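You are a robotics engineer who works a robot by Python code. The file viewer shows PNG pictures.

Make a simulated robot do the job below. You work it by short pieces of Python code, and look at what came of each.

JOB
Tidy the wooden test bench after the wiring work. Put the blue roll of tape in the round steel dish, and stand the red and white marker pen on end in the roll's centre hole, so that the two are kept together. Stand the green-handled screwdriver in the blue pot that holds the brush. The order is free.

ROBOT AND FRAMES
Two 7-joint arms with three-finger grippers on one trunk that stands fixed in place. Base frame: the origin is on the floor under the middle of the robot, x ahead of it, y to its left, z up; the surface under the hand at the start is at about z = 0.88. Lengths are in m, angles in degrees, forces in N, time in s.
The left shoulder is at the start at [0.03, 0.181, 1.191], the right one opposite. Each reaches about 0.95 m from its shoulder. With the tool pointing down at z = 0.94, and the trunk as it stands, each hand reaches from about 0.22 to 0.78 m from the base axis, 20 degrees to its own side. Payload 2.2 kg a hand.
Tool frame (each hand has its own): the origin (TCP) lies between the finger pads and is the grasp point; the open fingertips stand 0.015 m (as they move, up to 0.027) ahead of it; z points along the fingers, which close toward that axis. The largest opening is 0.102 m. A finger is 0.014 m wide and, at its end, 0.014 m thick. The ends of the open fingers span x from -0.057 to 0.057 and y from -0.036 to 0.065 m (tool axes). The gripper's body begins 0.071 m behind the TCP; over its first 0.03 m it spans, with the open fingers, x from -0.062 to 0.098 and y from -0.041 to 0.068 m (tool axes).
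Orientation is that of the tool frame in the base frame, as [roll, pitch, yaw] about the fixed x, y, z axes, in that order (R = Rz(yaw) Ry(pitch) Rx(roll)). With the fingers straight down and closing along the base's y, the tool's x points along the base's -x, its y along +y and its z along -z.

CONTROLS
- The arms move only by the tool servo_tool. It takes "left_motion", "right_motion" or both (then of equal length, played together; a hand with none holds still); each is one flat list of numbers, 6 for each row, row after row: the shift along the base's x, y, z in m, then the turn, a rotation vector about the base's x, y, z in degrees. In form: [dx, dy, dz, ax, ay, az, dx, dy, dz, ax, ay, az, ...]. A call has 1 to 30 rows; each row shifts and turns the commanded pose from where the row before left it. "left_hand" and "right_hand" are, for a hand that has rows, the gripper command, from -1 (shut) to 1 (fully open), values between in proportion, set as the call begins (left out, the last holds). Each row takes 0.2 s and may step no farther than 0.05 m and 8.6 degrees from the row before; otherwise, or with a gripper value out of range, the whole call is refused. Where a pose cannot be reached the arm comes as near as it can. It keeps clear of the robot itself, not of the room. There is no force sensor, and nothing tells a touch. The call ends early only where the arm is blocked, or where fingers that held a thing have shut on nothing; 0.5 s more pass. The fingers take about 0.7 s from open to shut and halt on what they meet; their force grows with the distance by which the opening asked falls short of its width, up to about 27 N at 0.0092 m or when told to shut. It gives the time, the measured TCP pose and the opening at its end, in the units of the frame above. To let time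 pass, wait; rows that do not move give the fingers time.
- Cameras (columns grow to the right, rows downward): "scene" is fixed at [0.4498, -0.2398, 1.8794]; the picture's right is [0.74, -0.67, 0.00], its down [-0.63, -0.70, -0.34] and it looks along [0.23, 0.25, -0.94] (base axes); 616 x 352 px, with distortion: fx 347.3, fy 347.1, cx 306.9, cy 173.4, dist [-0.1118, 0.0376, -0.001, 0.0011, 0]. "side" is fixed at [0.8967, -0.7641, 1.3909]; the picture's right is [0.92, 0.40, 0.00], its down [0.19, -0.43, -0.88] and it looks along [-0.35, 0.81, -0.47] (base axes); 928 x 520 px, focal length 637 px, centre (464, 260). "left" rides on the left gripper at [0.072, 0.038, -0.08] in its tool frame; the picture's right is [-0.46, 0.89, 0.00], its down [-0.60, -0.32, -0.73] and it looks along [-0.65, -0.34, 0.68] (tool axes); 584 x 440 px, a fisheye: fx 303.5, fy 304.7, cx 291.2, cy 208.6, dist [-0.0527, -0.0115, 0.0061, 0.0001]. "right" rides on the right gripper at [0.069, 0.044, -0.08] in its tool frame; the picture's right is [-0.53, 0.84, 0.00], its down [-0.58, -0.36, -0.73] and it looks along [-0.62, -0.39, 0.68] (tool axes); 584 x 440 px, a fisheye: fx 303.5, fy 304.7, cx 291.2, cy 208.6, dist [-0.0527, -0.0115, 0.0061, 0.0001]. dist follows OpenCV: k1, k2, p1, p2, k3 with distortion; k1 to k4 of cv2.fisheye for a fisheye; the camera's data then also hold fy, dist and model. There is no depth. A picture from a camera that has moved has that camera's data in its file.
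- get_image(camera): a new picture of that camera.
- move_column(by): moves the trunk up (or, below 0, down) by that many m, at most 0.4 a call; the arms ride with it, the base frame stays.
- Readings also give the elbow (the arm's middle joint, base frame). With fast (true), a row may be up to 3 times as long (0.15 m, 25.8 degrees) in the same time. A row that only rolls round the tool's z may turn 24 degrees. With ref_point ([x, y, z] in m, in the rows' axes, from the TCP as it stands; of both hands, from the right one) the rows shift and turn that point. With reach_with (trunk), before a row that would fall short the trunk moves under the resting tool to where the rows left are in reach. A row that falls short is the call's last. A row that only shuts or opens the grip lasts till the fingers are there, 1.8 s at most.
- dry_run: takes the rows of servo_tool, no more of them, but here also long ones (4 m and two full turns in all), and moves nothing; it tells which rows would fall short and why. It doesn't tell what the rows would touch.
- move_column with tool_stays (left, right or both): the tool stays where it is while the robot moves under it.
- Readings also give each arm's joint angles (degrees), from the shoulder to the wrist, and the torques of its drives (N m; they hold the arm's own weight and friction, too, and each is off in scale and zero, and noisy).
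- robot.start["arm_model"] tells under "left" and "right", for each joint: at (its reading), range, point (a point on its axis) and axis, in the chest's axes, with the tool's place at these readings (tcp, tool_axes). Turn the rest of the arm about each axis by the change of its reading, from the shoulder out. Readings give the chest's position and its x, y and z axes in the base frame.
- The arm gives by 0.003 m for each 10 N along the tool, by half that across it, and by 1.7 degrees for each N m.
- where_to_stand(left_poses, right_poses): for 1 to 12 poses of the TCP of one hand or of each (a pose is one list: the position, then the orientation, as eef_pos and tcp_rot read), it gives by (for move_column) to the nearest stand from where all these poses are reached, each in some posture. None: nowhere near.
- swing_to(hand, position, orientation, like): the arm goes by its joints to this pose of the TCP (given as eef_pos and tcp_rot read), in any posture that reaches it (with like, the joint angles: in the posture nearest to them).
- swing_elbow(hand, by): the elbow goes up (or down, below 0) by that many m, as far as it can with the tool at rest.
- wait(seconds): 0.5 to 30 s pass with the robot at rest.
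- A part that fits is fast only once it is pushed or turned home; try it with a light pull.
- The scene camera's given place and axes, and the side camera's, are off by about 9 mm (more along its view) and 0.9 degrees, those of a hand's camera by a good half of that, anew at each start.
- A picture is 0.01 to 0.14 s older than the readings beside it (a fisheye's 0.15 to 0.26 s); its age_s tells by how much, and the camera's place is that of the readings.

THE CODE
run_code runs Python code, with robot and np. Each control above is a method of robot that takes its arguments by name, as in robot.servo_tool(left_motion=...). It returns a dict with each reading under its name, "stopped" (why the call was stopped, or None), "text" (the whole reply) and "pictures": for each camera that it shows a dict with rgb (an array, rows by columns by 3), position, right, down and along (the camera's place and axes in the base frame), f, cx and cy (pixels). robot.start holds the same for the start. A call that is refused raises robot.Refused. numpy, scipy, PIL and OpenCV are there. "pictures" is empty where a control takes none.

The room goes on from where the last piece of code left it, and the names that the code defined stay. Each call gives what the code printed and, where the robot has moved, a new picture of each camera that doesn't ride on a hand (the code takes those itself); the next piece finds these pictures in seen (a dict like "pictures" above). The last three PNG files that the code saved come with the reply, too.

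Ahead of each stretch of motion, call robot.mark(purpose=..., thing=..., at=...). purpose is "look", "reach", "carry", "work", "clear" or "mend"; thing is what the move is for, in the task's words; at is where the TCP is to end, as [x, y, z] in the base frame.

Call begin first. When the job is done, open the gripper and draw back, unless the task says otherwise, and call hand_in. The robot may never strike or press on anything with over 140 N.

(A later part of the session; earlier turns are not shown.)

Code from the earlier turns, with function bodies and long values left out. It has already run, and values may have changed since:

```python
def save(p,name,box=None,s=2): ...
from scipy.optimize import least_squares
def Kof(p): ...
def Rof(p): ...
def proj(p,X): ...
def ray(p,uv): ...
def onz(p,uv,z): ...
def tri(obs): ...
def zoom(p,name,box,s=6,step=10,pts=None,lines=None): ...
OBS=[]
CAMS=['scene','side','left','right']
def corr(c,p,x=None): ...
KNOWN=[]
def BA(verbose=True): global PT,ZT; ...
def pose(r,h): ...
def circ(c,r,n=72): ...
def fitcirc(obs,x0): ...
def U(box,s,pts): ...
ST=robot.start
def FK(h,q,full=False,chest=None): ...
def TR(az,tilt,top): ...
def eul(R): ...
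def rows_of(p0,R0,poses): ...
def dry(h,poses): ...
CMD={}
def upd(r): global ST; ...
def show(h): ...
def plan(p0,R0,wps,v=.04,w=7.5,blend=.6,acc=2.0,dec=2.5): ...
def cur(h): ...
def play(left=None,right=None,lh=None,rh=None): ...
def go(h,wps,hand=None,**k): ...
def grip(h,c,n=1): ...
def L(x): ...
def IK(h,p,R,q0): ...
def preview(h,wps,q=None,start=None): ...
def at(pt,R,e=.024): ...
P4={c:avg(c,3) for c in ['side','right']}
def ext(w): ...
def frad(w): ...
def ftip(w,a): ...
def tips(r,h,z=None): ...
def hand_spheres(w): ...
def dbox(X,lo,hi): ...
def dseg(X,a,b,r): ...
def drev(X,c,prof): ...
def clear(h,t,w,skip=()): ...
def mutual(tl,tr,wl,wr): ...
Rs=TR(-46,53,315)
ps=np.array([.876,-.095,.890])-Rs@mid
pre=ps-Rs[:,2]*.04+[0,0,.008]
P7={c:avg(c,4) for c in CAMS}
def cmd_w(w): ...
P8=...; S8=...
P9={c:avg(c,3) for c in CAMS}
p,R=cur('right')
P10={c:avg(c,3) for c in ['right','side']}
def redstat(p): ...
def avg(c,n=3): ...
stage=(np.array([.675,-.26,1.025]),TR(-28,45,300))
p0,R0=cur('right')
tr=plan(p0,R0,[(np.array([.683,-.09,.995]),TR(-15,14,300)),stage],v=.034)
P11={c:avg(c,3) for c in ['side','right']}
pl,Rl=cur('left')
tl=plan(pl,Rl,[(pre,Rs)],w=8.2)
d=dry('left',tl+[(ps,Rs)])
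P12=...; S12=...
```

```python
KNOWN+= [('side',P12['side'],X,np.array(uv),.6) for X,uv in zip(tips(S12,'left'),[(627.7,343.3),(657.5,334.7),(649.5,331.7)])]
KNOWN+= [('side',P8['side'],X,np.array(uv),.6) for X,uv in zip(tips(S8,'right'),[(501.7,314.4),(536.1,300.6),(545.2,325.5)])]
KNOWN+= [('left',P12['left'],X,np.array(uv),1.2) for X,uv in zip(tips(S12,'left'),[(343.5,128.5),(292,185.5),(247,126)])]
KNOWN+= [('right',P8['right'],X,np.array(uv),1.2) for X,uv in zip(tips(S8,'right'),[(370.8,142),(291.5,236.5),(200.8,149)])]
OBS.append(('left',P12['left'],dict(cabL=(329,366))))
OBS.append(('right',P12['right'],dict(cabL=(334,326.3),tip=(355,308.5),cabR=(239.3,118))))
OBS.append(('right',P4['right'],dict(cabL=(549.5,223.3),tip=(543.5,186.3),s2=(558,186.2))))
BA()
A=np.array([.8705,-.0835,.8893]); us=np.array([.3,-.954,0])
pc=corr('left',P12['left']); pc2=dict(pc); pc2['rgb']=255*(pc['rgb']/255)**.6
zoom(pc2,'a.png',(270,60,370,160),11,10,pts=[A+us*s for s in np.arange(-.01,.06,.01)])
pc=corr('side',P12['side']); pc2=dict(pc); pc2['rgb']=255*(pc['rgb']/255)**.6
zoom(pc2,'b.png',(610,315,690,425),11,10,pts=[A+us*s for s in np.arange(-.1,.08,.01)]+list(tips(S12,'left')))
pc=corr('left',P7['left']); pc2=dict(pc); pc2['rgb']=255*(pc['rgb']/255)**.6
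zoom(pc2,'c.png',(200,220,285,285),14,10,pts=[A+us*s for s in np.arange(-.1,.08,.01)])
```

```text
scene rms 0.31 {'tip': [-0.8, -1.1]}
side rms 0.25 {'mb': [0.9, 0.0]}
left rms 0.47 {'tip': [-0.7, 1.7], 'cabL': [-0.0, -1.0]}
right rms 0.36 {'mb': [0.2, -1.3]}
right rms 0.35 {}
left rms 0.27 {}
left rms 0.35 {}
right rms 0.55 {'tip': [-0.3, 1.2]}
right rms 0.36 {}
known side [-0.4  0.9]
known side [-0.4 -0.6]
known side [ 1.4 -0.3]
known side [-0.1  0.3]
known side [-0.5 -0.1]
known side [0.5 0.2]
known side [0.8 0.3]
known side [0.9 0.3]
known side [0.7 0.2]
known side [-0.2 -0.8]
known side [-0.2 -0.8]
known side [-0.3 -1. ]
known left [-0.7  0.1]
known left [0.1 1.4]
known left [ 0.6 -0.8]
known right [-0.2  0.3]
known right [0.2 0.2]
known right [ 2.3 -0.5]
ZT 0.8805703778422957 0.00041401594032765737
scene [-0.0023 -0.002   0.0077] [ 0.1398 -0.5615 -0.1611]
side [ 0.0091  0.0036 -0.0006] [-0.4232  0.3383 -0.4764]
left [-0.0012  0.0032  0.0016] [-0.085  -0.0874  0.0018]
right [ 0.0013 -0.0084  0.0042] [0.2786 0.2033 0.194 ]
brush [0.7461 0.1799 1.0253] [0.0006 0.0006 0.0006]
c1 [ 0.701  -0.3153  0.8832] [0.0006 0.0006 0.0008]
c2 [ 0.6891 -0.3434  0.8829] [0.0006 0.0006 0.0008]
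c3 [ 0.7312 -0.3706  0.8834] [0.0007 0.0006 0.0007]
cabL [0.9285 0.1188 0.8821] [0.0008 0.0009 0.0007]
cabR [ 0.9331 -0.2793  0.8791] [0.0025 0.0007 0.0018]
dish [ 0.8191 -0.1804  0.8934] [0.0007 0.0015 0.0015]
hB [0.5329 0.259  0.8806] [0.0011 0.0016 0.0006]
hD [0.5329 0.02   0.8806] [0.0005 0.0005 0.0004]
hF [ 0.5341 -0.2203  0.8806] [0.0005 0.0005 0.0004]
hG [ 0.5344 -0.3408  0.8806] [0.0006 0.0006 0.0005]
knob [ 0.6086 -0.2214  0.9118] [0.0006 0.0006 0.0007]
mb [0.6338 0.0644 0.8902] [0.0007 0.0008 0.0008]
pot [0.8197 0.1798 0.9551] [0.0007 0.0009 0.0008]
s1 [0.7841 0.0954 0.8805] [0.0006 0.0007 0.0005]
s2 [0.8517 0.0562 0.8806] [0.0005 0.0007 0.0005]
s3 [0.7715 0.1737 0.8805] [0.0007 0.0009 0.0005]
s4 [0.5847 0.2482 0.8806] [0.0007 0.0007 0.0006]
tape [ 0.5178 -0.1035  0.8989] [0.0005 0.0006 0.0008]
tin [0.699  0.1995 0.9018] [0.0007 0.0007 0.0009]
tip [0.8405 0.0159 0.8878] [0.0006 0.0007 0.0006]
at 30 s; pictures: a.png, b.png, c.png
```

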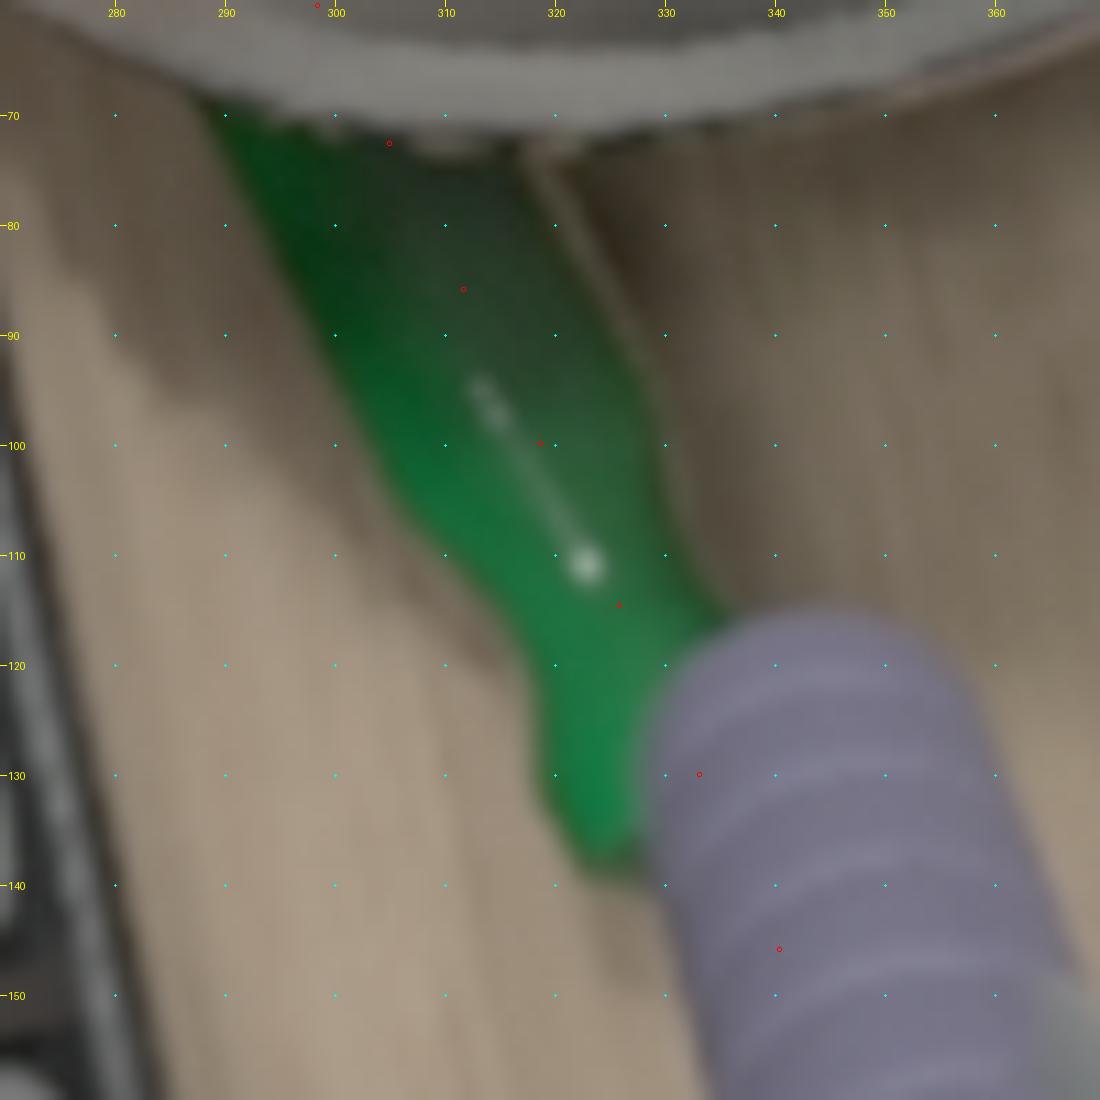

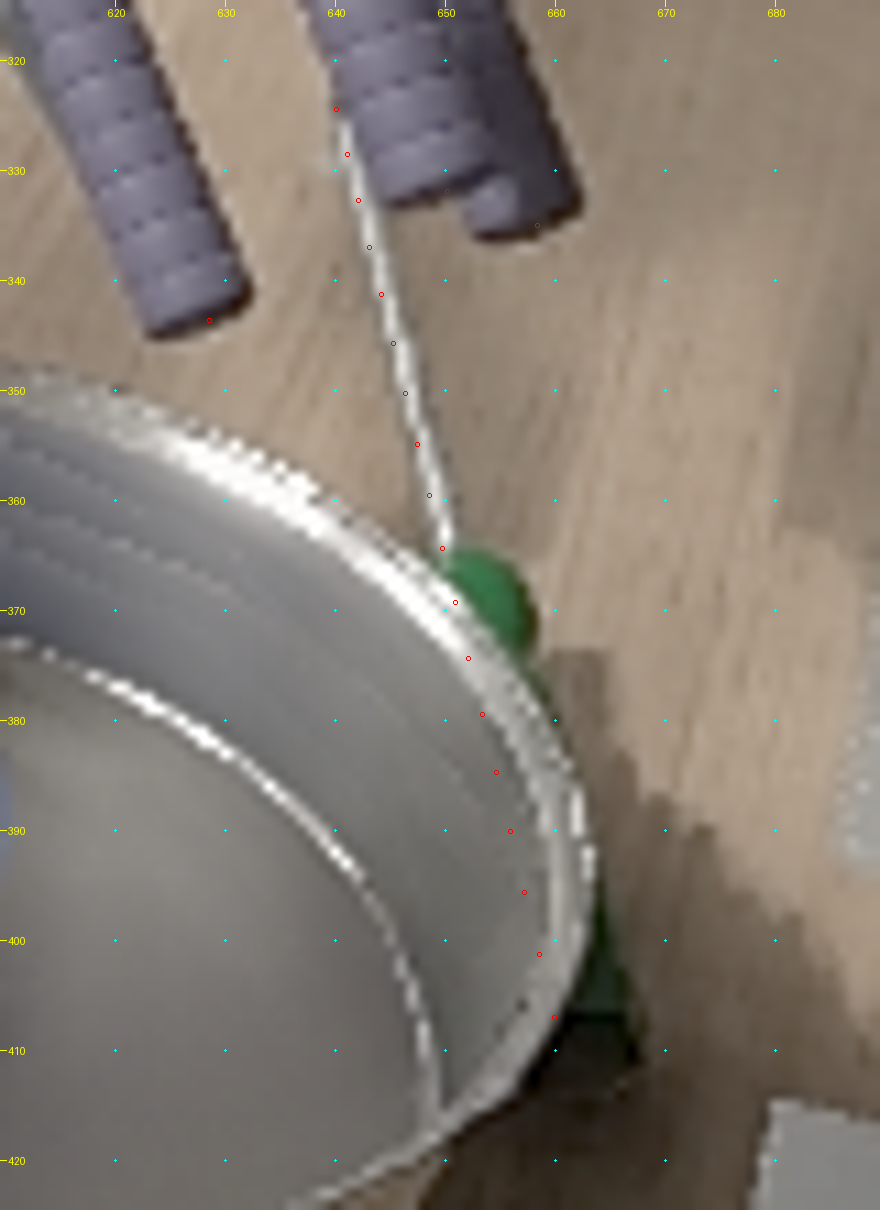

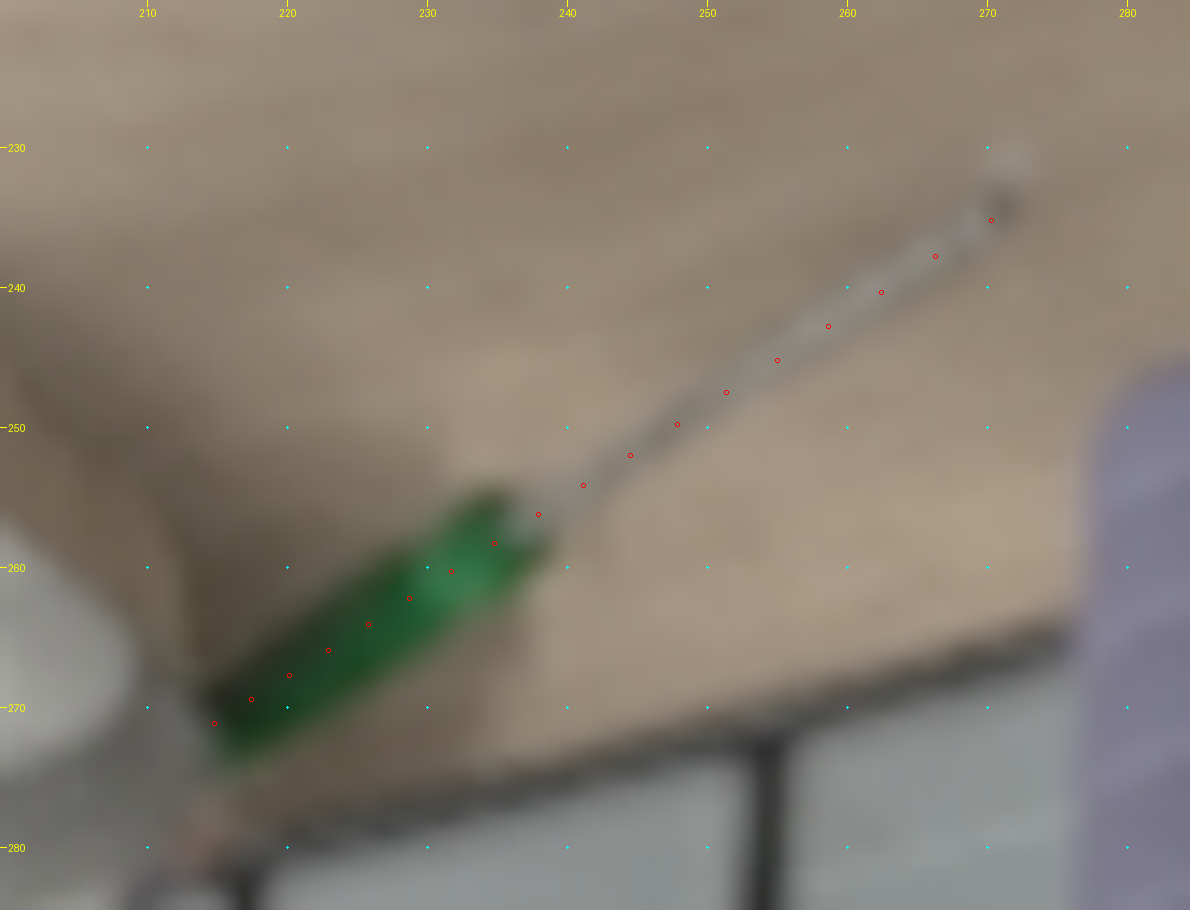

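```python
A=np.array([.8717,-.0833,.8889]); us=np.array([.3,-.954,0]); us/=np.linalg.norm(us); ns=np.array([-us[1],us[0],0])
prof=np.array([(-.105,.002),(-.0041,.002),(-.004,.006),(-.002,.0074),(.002,.0074),(.009,.0054),(.014,.0062),(.02,.008),(.075,.008),(.0751,0)])
prof2=np.array([(-.105,.002),(-.0041,.002),(-.004,.008),(.075,.008),(.0751,0)])
def dscrew(X,pr,A=A,us=us):
    s=(X-A)@us; rv=X-A-s[:,None]*us; rr=np.linalg.norm(rv,axis=1); Y=np.c_[s,rr]
    d=np.min([dseg(Y,pr[i],pr[i+1],0) for i in range(len(pr)-1)],0); j=d.argmin()
    return d[j],s[j],np.degrees(np.arcsin(rv[j,2]/rr[j]))
def fing(p,R,w,a): return p+(ftip(w,a)-np.outer(np.arange(.007,.05,.0005),[0,0,1]))@R.T
def pinch(R,w,s,dn,h=.0085):
    c=A+us*s-ns*dn; c[2]=ZT+h; return c-R@(ftip(w,90)-[0,0,.007])
for top in (300,305,310,315):
  R=TR(-46,53,top)
  for s in (.010,.014):
    for pn,pr_ in (('neck',prof),('cyl',prof2)):
        f=lambda v:[dscrew(fing(pinch(R,v[0],s,v[1]),R,v[0],a),pr_)[0]-.007 for a in(90,210)]
        v=least_squares(f,[.02,.015],x_scale=.001,diff_step=1e-3,gtol=1e-14).x; p=pinch(R,v[0],s,v[1])
        print(top,s,pn,'w,dn',v,'p',p,[np.round(dscrew(fing(p,R,v[0],a),pr_),4).tolist() for a in(90,210,330)])
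```

```text
300 0.01 neck w,dn [0.0115 0.0126] p [ 0.8619 -0.086   0.9101] [[0.007, 0.01, 0.7718], [0.007, 0.0072, 47.118], [0.0122, 0.0228, 71.9378]]
300 0.01 cyl w,dn [0.0158 0.015 ] p [ 0.861  -0.0865  0.9118] [[0.007, 0.01, 0.6508], [0.007, 0.0068, 48.0722], [0.0154, 0.0248, 71.0667]]
300 0.014 neck w,dn [0.0117 0.0135] p [ 0.8623 -0.09    0.9102] [[0.007, 0.014, 0.7227], [0.007, 0.0112, 49.5144], [0.0126, 0.0269, 69.9948]]
300 0.014 cyl w,dn [0.0158 0.015 ] p [ 0.8622 -0.0904  0.9118] [[0.007, 0.014, 0.6508], [0.007, 0.0108, 48.0722], [0.0154, 0.0288, 71.0667]]
305 0.01 neck w,dn [0.0132 0.0126] p [ 0.8629 -0.0849  0.9103] [[0.007, 0.01, 0.7718], [0.007, 0.0037, 46.0535], [0.0127, 0.0226, 79.1259]]
305 0.01 cyl w,dn [0.0169 0.015 ] p [ 0.8619 -0.0853  0.9116] [[0.007, 0.01, 0.6508], [0.007, 0.0049, 40.7658], [0.0154, 0.0242, 77.3347]]
305 0.014 neck w,dn [0.0125 0.0135] p [ 0.8631 -0.089   0.91  ] [[0.007, 0.014, 0.7227], [0.007, 0.0096, 42.4343], [0.0124, 0.0263, 75.8841]]
305 0.014 cyl w,dn [0.0169 0.015 ] p [ 0.8631 -0.0892  0.9116] [[0.007, 0.014, 0.6508], [0.007, 0.0089, 40.7658], [0.0154, 0.0282, 77.3347]]
310 0.01 neck w,dn [0.0148 0.0126] p [ 0.8639 -0.0837  0.9102] [[0.007, 0.01, 0.7718], [0.007, 0.0026, 35.5635], [0.0132, 0.0221, 86.1013]]
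310 0.01 cyl w,dn [0.0181 0.015 ] p [ 0.8628 -0.0841  0.9113] [[0.007, 0.01, 0.6508], [0.007, 0.003, 33.2995], [0.0155, 0.0234, 83.6757]]
310 0.014 neck w,dn [0.0146 0.0135] p [ 0.8642 -0.0878  0.9102] [[0.007, 0.014, 0.7227], [0.007, 0.0042, 47.8429], [0.0132, 0.026, 83.5779]]
310 0.014 cyl w,dn [0.0181 0.015 ] p [ 0.864  -0.0879  0.9113] [[0.007, 0.014, 0.6508], [0.007, 0.007, 33.2995], [0.0155, 0.0274, 83.6757]]
315 0.01 neck w,dn [0.016  0.0126] p [ 0.8647 -0.0824  0.9099] [[0.007, 0.01, 0.7718], [0.007, 0.0001, 30.952], [0.0136, 0.0212, 87.411]]
315 0.01 cyl w,dn [0.0193 0.015 ] p [ 0.8637 -0.0827  0.9109] [[0.007, 0.01, 0.6508], [0.007, -0.0004, 30.8946], [0.0158, 0.0224, 89.8993]]
315 0.014 neck w,dn [0.0168 0.0135] p [ 0.8653 -0.0864  0.9101] [[0.007, 0.014, 0.7227], [0.007, 0.0028, 36.0815], [0.0141, 0.0255, 88.8235]]
315 0.014 cyl w,dn [0.0193 0.015 ] p [ 0.8649 -0.0865  0.9109] [[0.007, 0.014, 0.6508], [0.007, 0.0036, 30.8946], [0.0158, 0.0264, 89.8993]]
at 30 s; pictures: none, as the robot has not moved
```

```python
pa=np.array([.8643,-.0826,.9130]); w1=.025
print([np.round(dscrew(fing(pa,Rs,w1,a),prof2),4).tolist() for a in(90,210,330)])
t=plan(*cur('left'),[(pa+[0,-.0012,0.0002],Rs)],v=.014); clear('left',t,w1)
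print([[round(dscrew(fing(p,R,w1,a),prof2)[0]-.007,4) for p,R in t] for a in (90,210)])
play(left=t,lh=cmd_w(w1))
P13={c:avg(c,5) for c in CAMS}; S13=ST; show('left'); print(ST['left_joint torques'],S12['left_joint torques'])
def br(c,PP): 
    pc=corr(c,PP[c]); pc['rgb']=255*(pc['rgb']/255)**.65; return pc
zoom(br('left',P13),'a.png',(220,40,420,240),6,20,pts=[A+us*s for s in np.arange(-.03,.06,.01)])
zoom(br('side',P13),'b.png',(600,310,700,425),10,10,pts=list(tips(ST,'left')))
p,R=pose(ST,'left'); print([np.round(dscrew(fing(p,R,w1,a),prof),4).tolist() for a in(90,210,330)],fing(p,R,w1,90)[0]-[0,0,ZT])
```

```text
[[0.0086, 0.01, 1.7963], [0.0102, -0.0021, 30.8726], [0.0199, 0.0244, 88.2608]]
left {'table': (0.0004, 'f90', 5), 'cab': (0.024, 'f210', 4), 'dish': (0.0118, 'f330', 3)}
[[np.float64(0.0319), np.float64(0.0241), np.float64(0.0149), np.float64(0.0068), np.float64(0.003), np.float64(0.002)], [np.float64(0.0308), np.float64(0.0226), np.float64(0.0125), np.float64(0.0051), np.float64(0.0033), np.float64(0.003)]]
left pos [ 0.8652 -0.0833  0.9143] rot [-137.2  -34.2 -104.6] w 0.0252 q [-9.0, 85.1, -2.1, 26.5, 24.8, 35.0, 75.6] stopped None t 32.2
   err [0.0009 0.0005 0.0011] [0.26 0.26 0.15]
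left pos [ 0.8652 -0.0833  0.9143] rot [-137.2  -34.2 -104.6] w 0.0252 q [-9.0, 85.1, -2.1, 26.5, 24.8, 35.0, 75.6] stopped None t 32.2
   err [0.0009 0.0005 0.0011] [0.26 0.26 0.15]
[-11.07, -28.84, -17.59, -8.31, 0.66, -0.5, 0.36] [-10.59, -28.27, -17.43, -8.51, 0.61, -0.29, 0.32]
[[0.0103, 0.0109, 6.3426], [0.012, -0.0003, 29.9526], [0.0211, 0.0253, 86.8918]] [ 0.8597 -0.0985  0.0101]
at 32 s; pictures: scene, side, a.png, b.png
```

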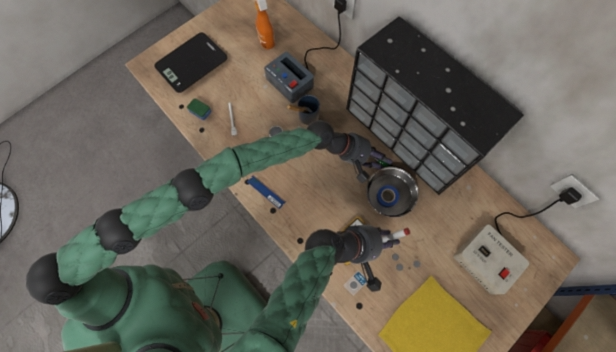

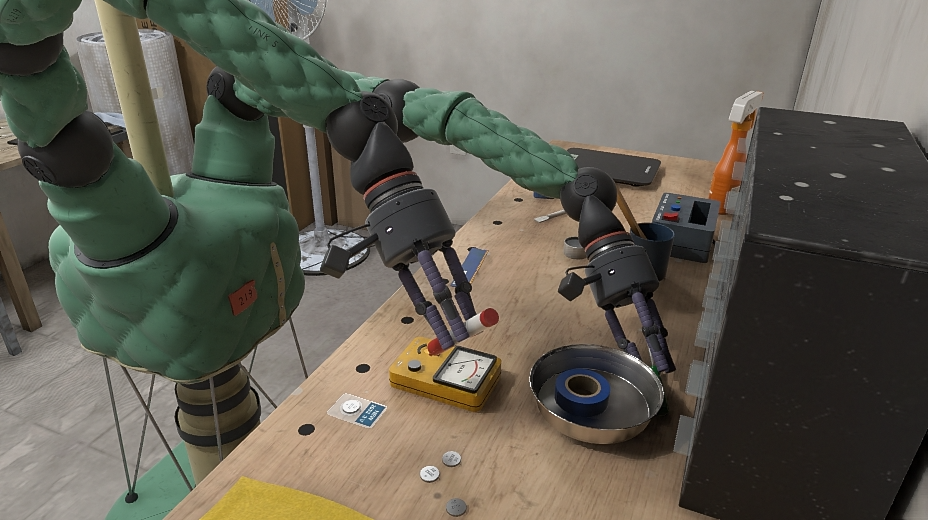

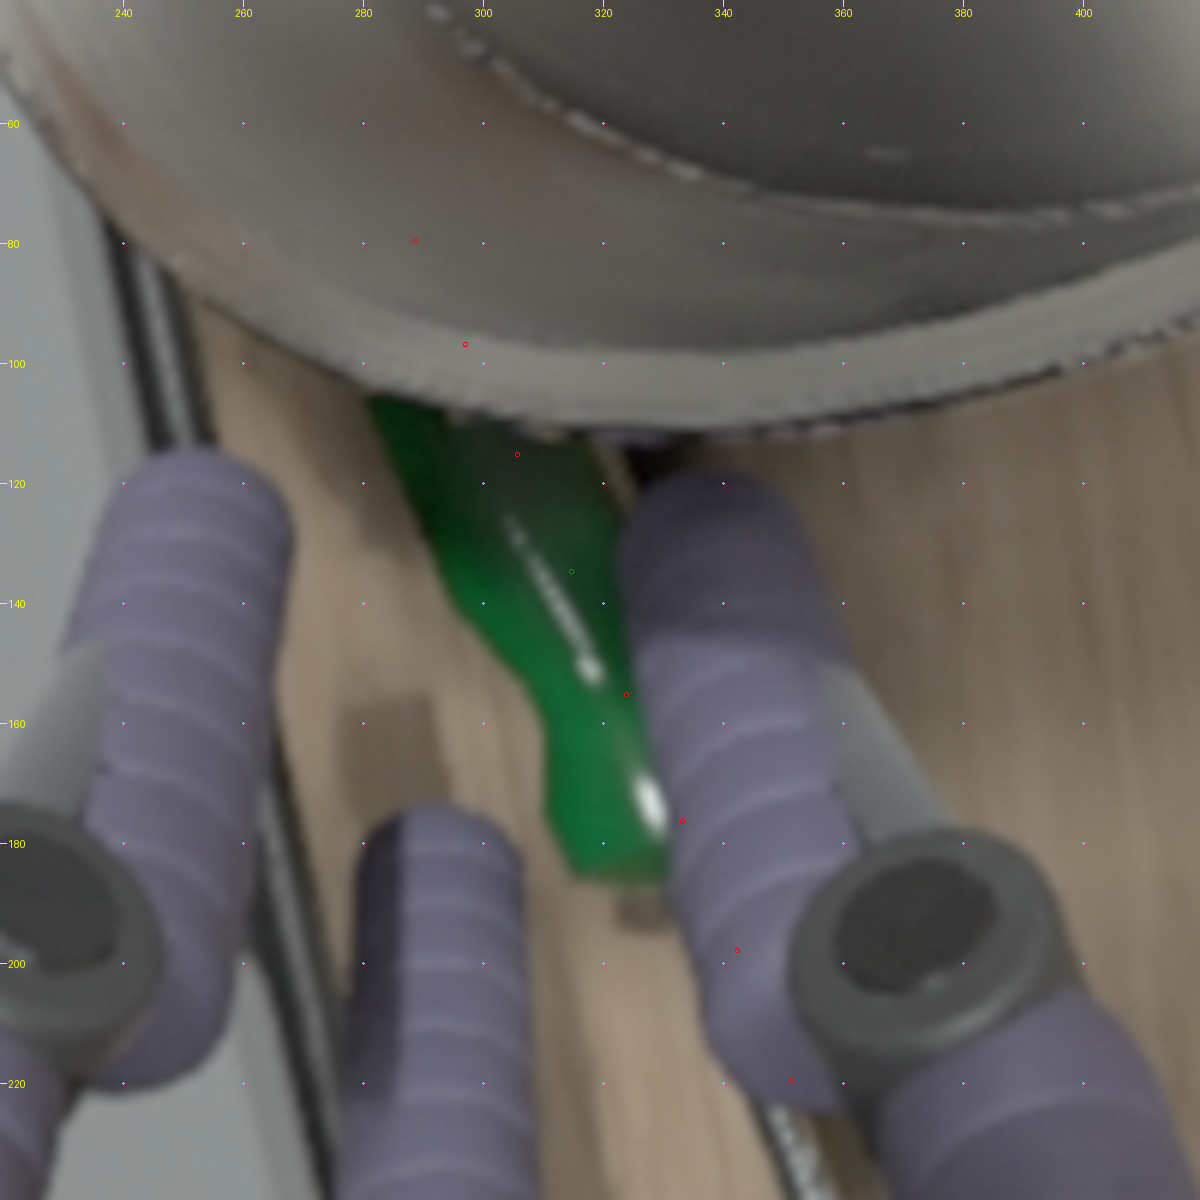

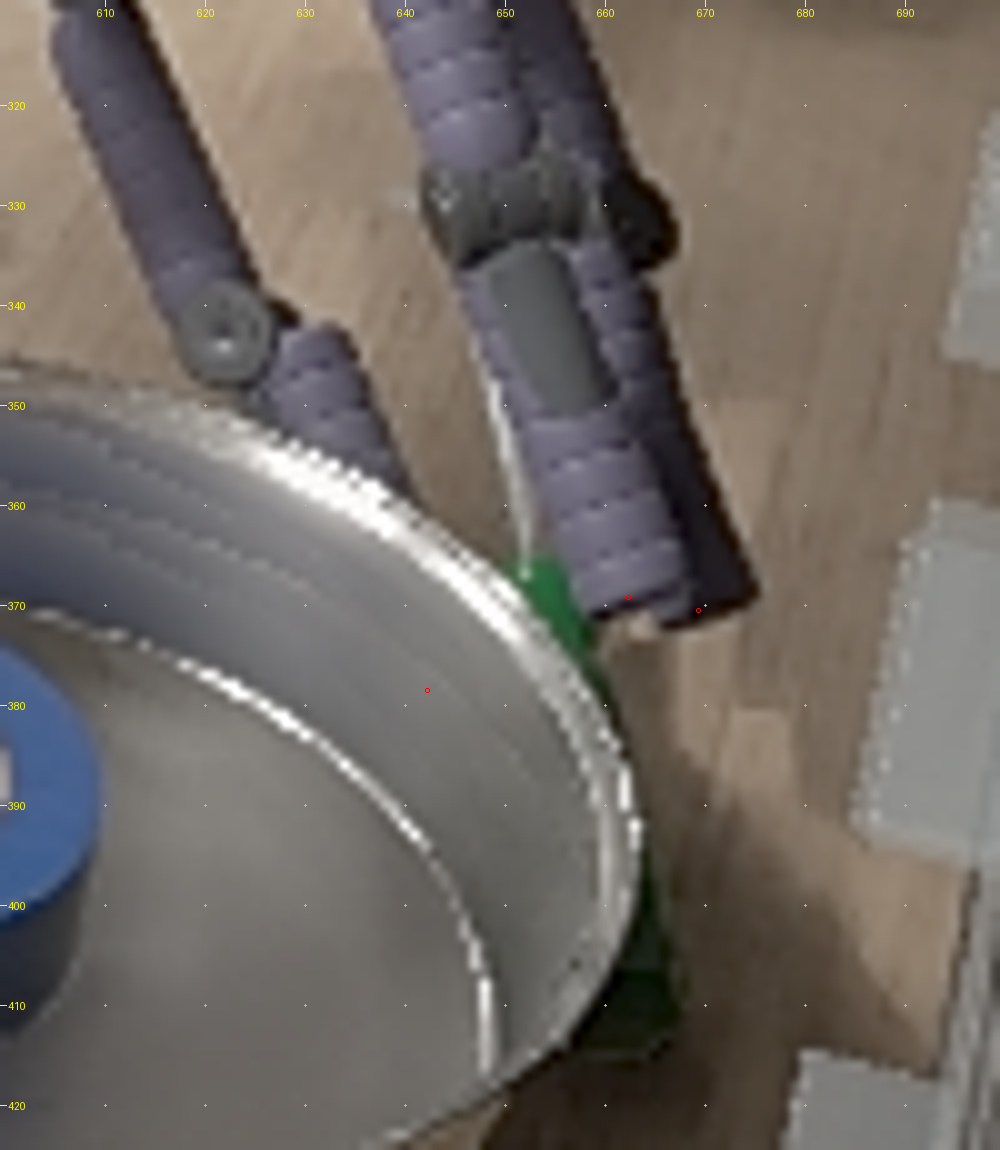

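```python
p,R=cur('left')
play(left=[(p+[0,0,-.0015],R)]+[(p+[0,0,-.003],R)]*3,lh=cmd_w(.0128))
P14={c:avg(c,5) for c in ['left','side']}; S14=ST; show('left'); print(ST['left_joint torques'])
zoom(br('left',P14),'a.png',(220,80,420,280),6,20,pts=[A+us*s for s in np.arange(-.06,.06,.01)])
zoom(br('side',P14),'b.png',(600,310,700,425),10,10,pts=list(tips(ST,'left')))
p,R=pose(ST,'left'); print(fing(p,R,ST['left_gripper_width'],90)[0]-[0,0,ZT])
```

```text
left pos [ 0.8685 -0.0819  0.9104] rot [-136.6  -34.5 -105. ] w 0.0152 q [-8.9, 84.8, -1.5, 26.8, 26.0, 34.1, 74.2] stopped None t 33.4
   err [0.0042 0.0019 0.0002] [-0.16 -0.15  0.09]
left pos [ 0.8685 -0.0819  0.9104] rot [-136.6  -34.5 -105. ] w 0.0152 q [-8.9, 84.8, -1.5, 26.8, 26.0, 34.1, 74.2] stopped None t 33.4
   err [0.0042 0.0019 0.0002] [-0.16 -0.15  0.09]
[-11.28, -28.1, -16.04, -7.83, 0.68, -0.19, 0.32]
[ 0.8668 -0.0961  0.0093]
at 33 s; pictures: scene, side, a.png, b.png
```

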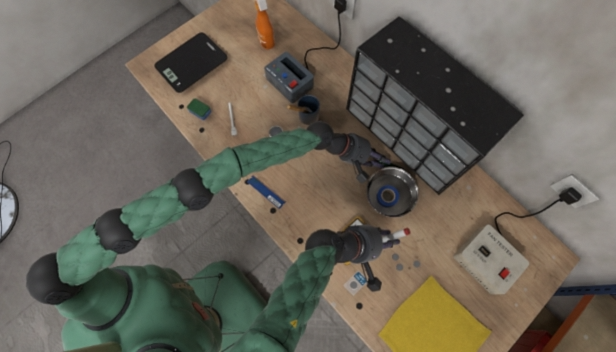

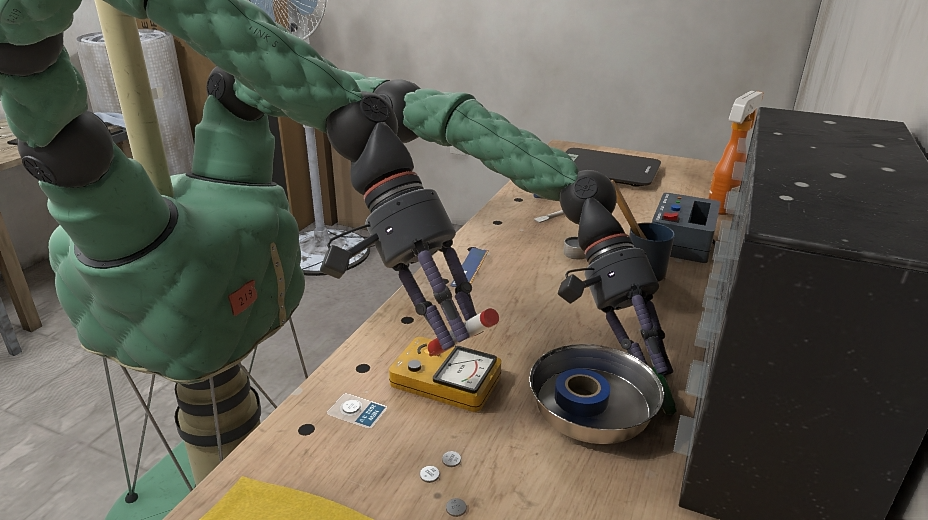

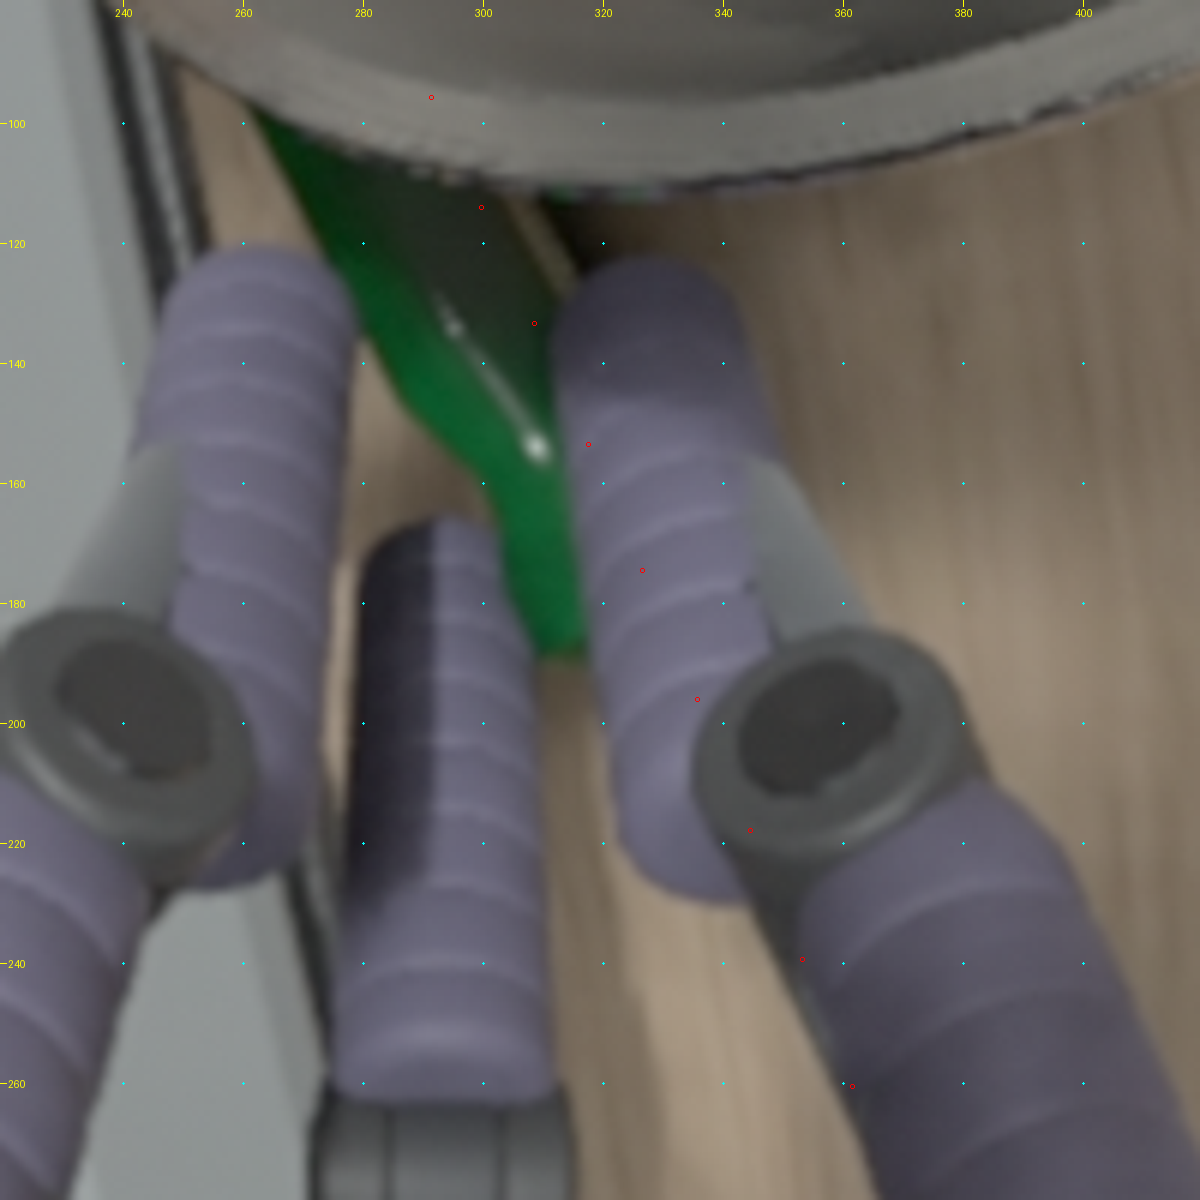

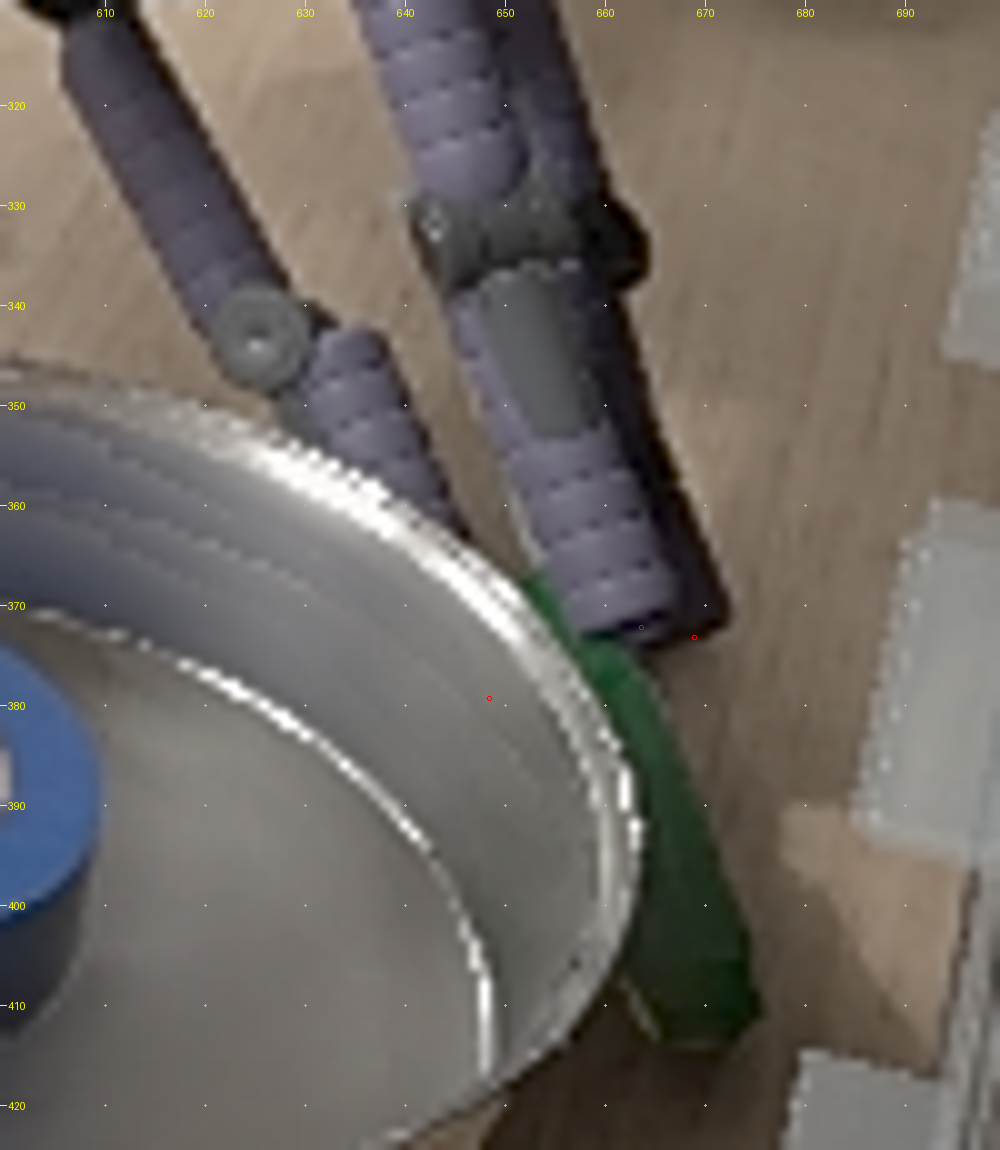

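```python
p,R=cur('left')
pe=p+[-.166,.128,.0012]
t=plan(p,R,[(p+[-.022,.042,.0012],R,.016),(pe,R)],v=.026,blend=.8)
clear('left',t,.015); mutual(t,[cur('right')],.015,.024); d=dry('left',t); print(d,len(t)); preview('left',[(pe,R)])
if 'every row' in d:
    robot.mark(purpose='work',thing='green-handled screwdriver',at=L(pe))
    play(left=t)
    P15={c:avg(c,5) for c in CAMS}; S15=ST; print(ST['left_joint torques'])
    zoom(br('left',P15),'a.png',(0,0,584,440),2,40,pts=list(PT.values()))
    zoom(br('side',P15),'b.png',(480,220,640,360),7,20,pts=list(tips(ST,'left')))
    zoom(corr('right',P15['right']),'c.png',(120,100,540,380),3,20)
```

```text
left {'table': (0.0006, 'f90', 0), 'cab': (0.0286, 'f330', 0), 'dish': (0.0177, 'f330', 0), 'brush': (0.0445, 'wrist', 4), 'tin': (0.0495, 'box', 10)}
hands [0.13 0.14 0.14 0.15 0.16 0.15 0.16 0.16 0.17 0.18 0.18 0.19]
every row is in reach 12
[0.698 0.044 0.911] [ 1. 43. 12. 89. 88. 20.  0.] err 0.00 maxstep 22 wrist [0.568 0.175 1.052] elbow [0.33 0.26 1.29]
left pos [0.6969 0.0461 0.9135] rot [-136.7  -34.5 -105. ] w 0.0152 q [1.1, 25.9, 46.6, 64.1, 70.6, 21.6, 18.6] stopped None t 37.0
   err [-0.0014  0.0019  0.0021] [-0.14 -0.07  0.03]
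[-8.96, -22.18, -15.28, -6.57, 0.56, 0.75, 0.33]
at 37 s; pictures: scene, side, a.png, b.png, c.png
```

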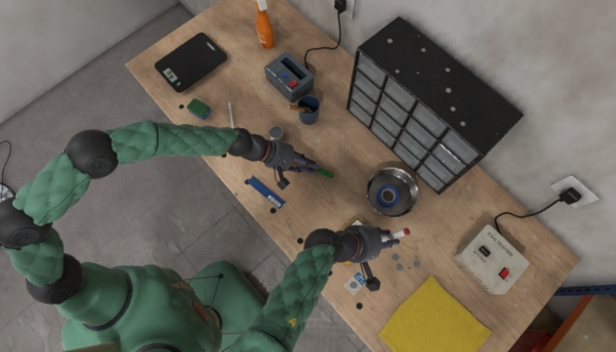

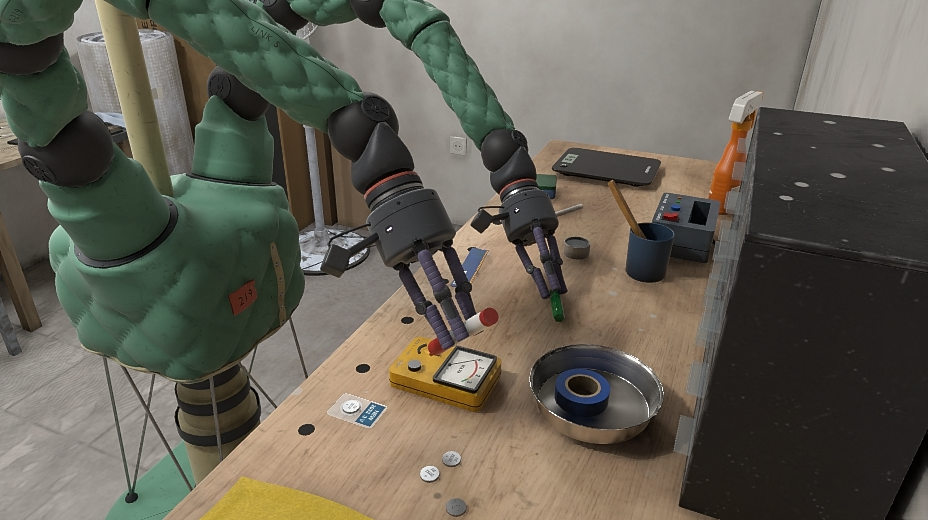

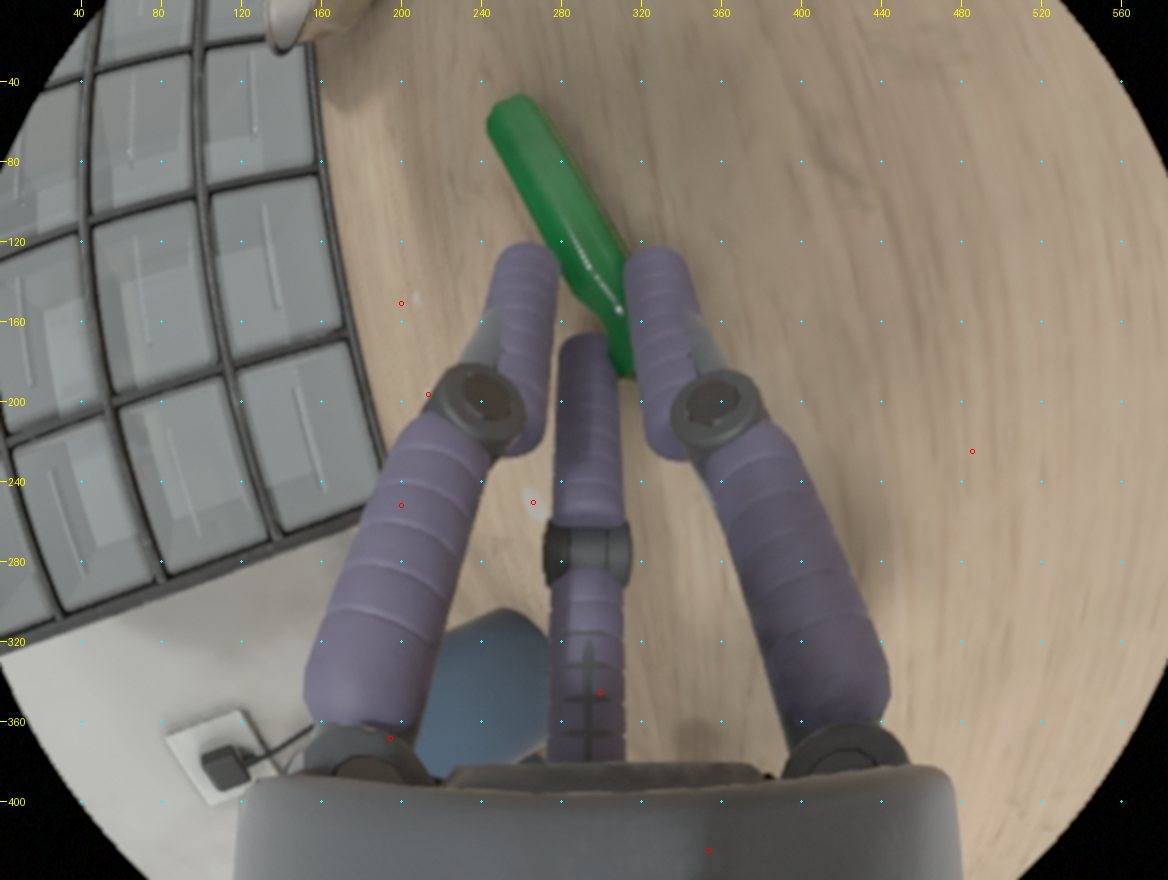

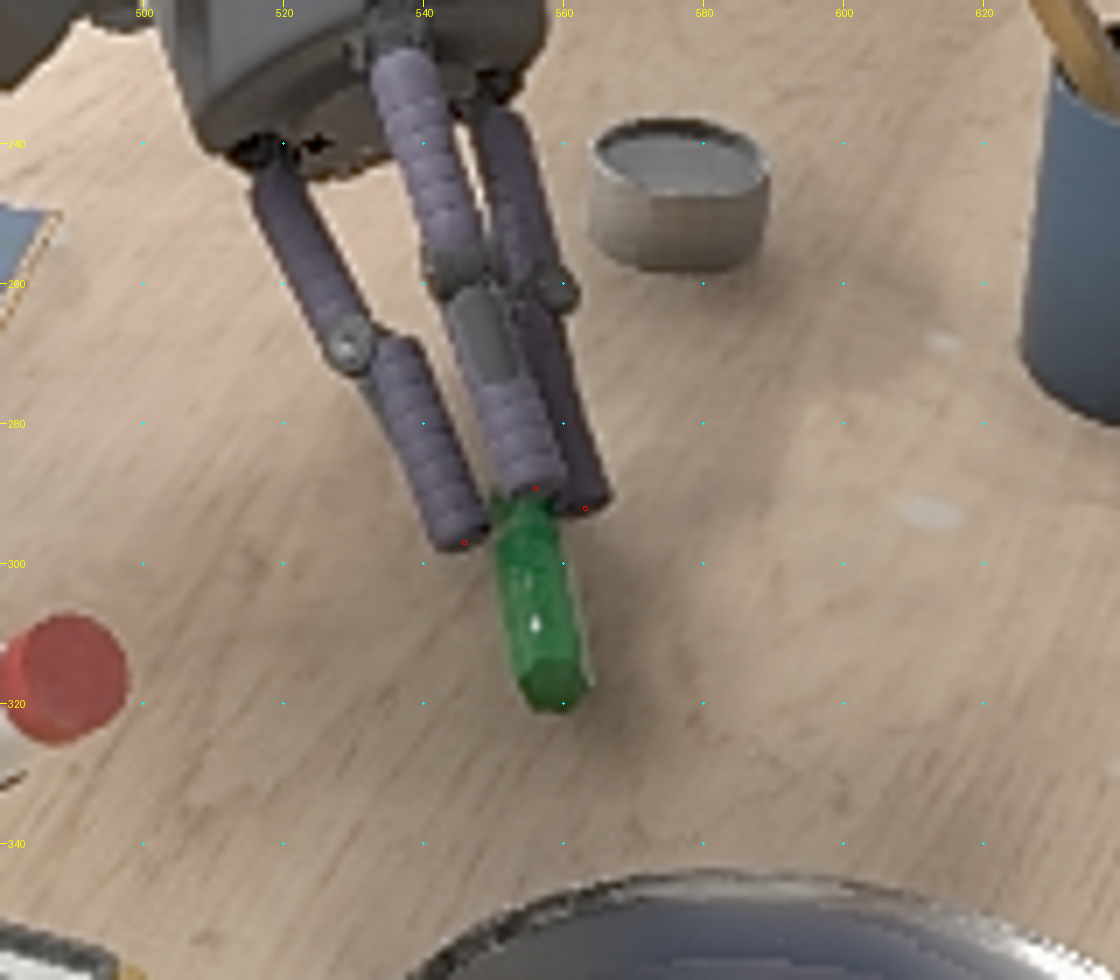

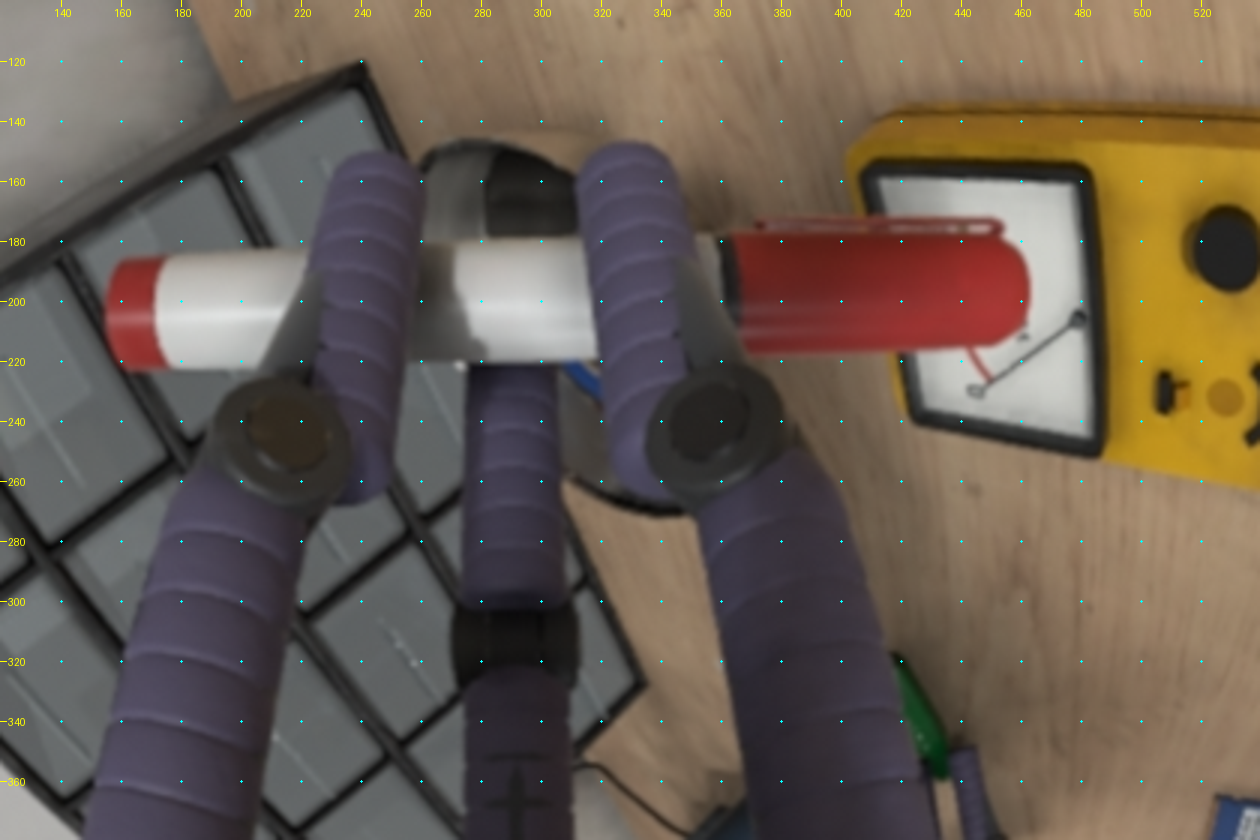

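```python
robot.mark(purpose='clear',thing='green-handled screwdriver',at=L(cur('left')[0]))
grip('left',cmd_w(.024))
P16={c:avg(c,5) for c in CAMS}; S16=ST
zoom(br('left',P16),'a.png',(220,20,440,300),4,20)
zoom(br('side',P16),'b.png',(510,240,600,330),11,10)
zoom(br('scene',P16),'c.png',(270,130,350,200),12,10)
```

```text
left pos [0.6967 0.0457 0.9139] rot [-136.8  -34.5 -104.9] w 0.0242 q [1.1, 25.9, 46.5, 64.2, 70.5, 21.5, 18.8] stopped None t 37.8
   err [-0.0016  0.0015  0.0025] [-0.12  0.01  0.07]
at 38 s; pictures: scene, side, a.png, b.png, c.png
```

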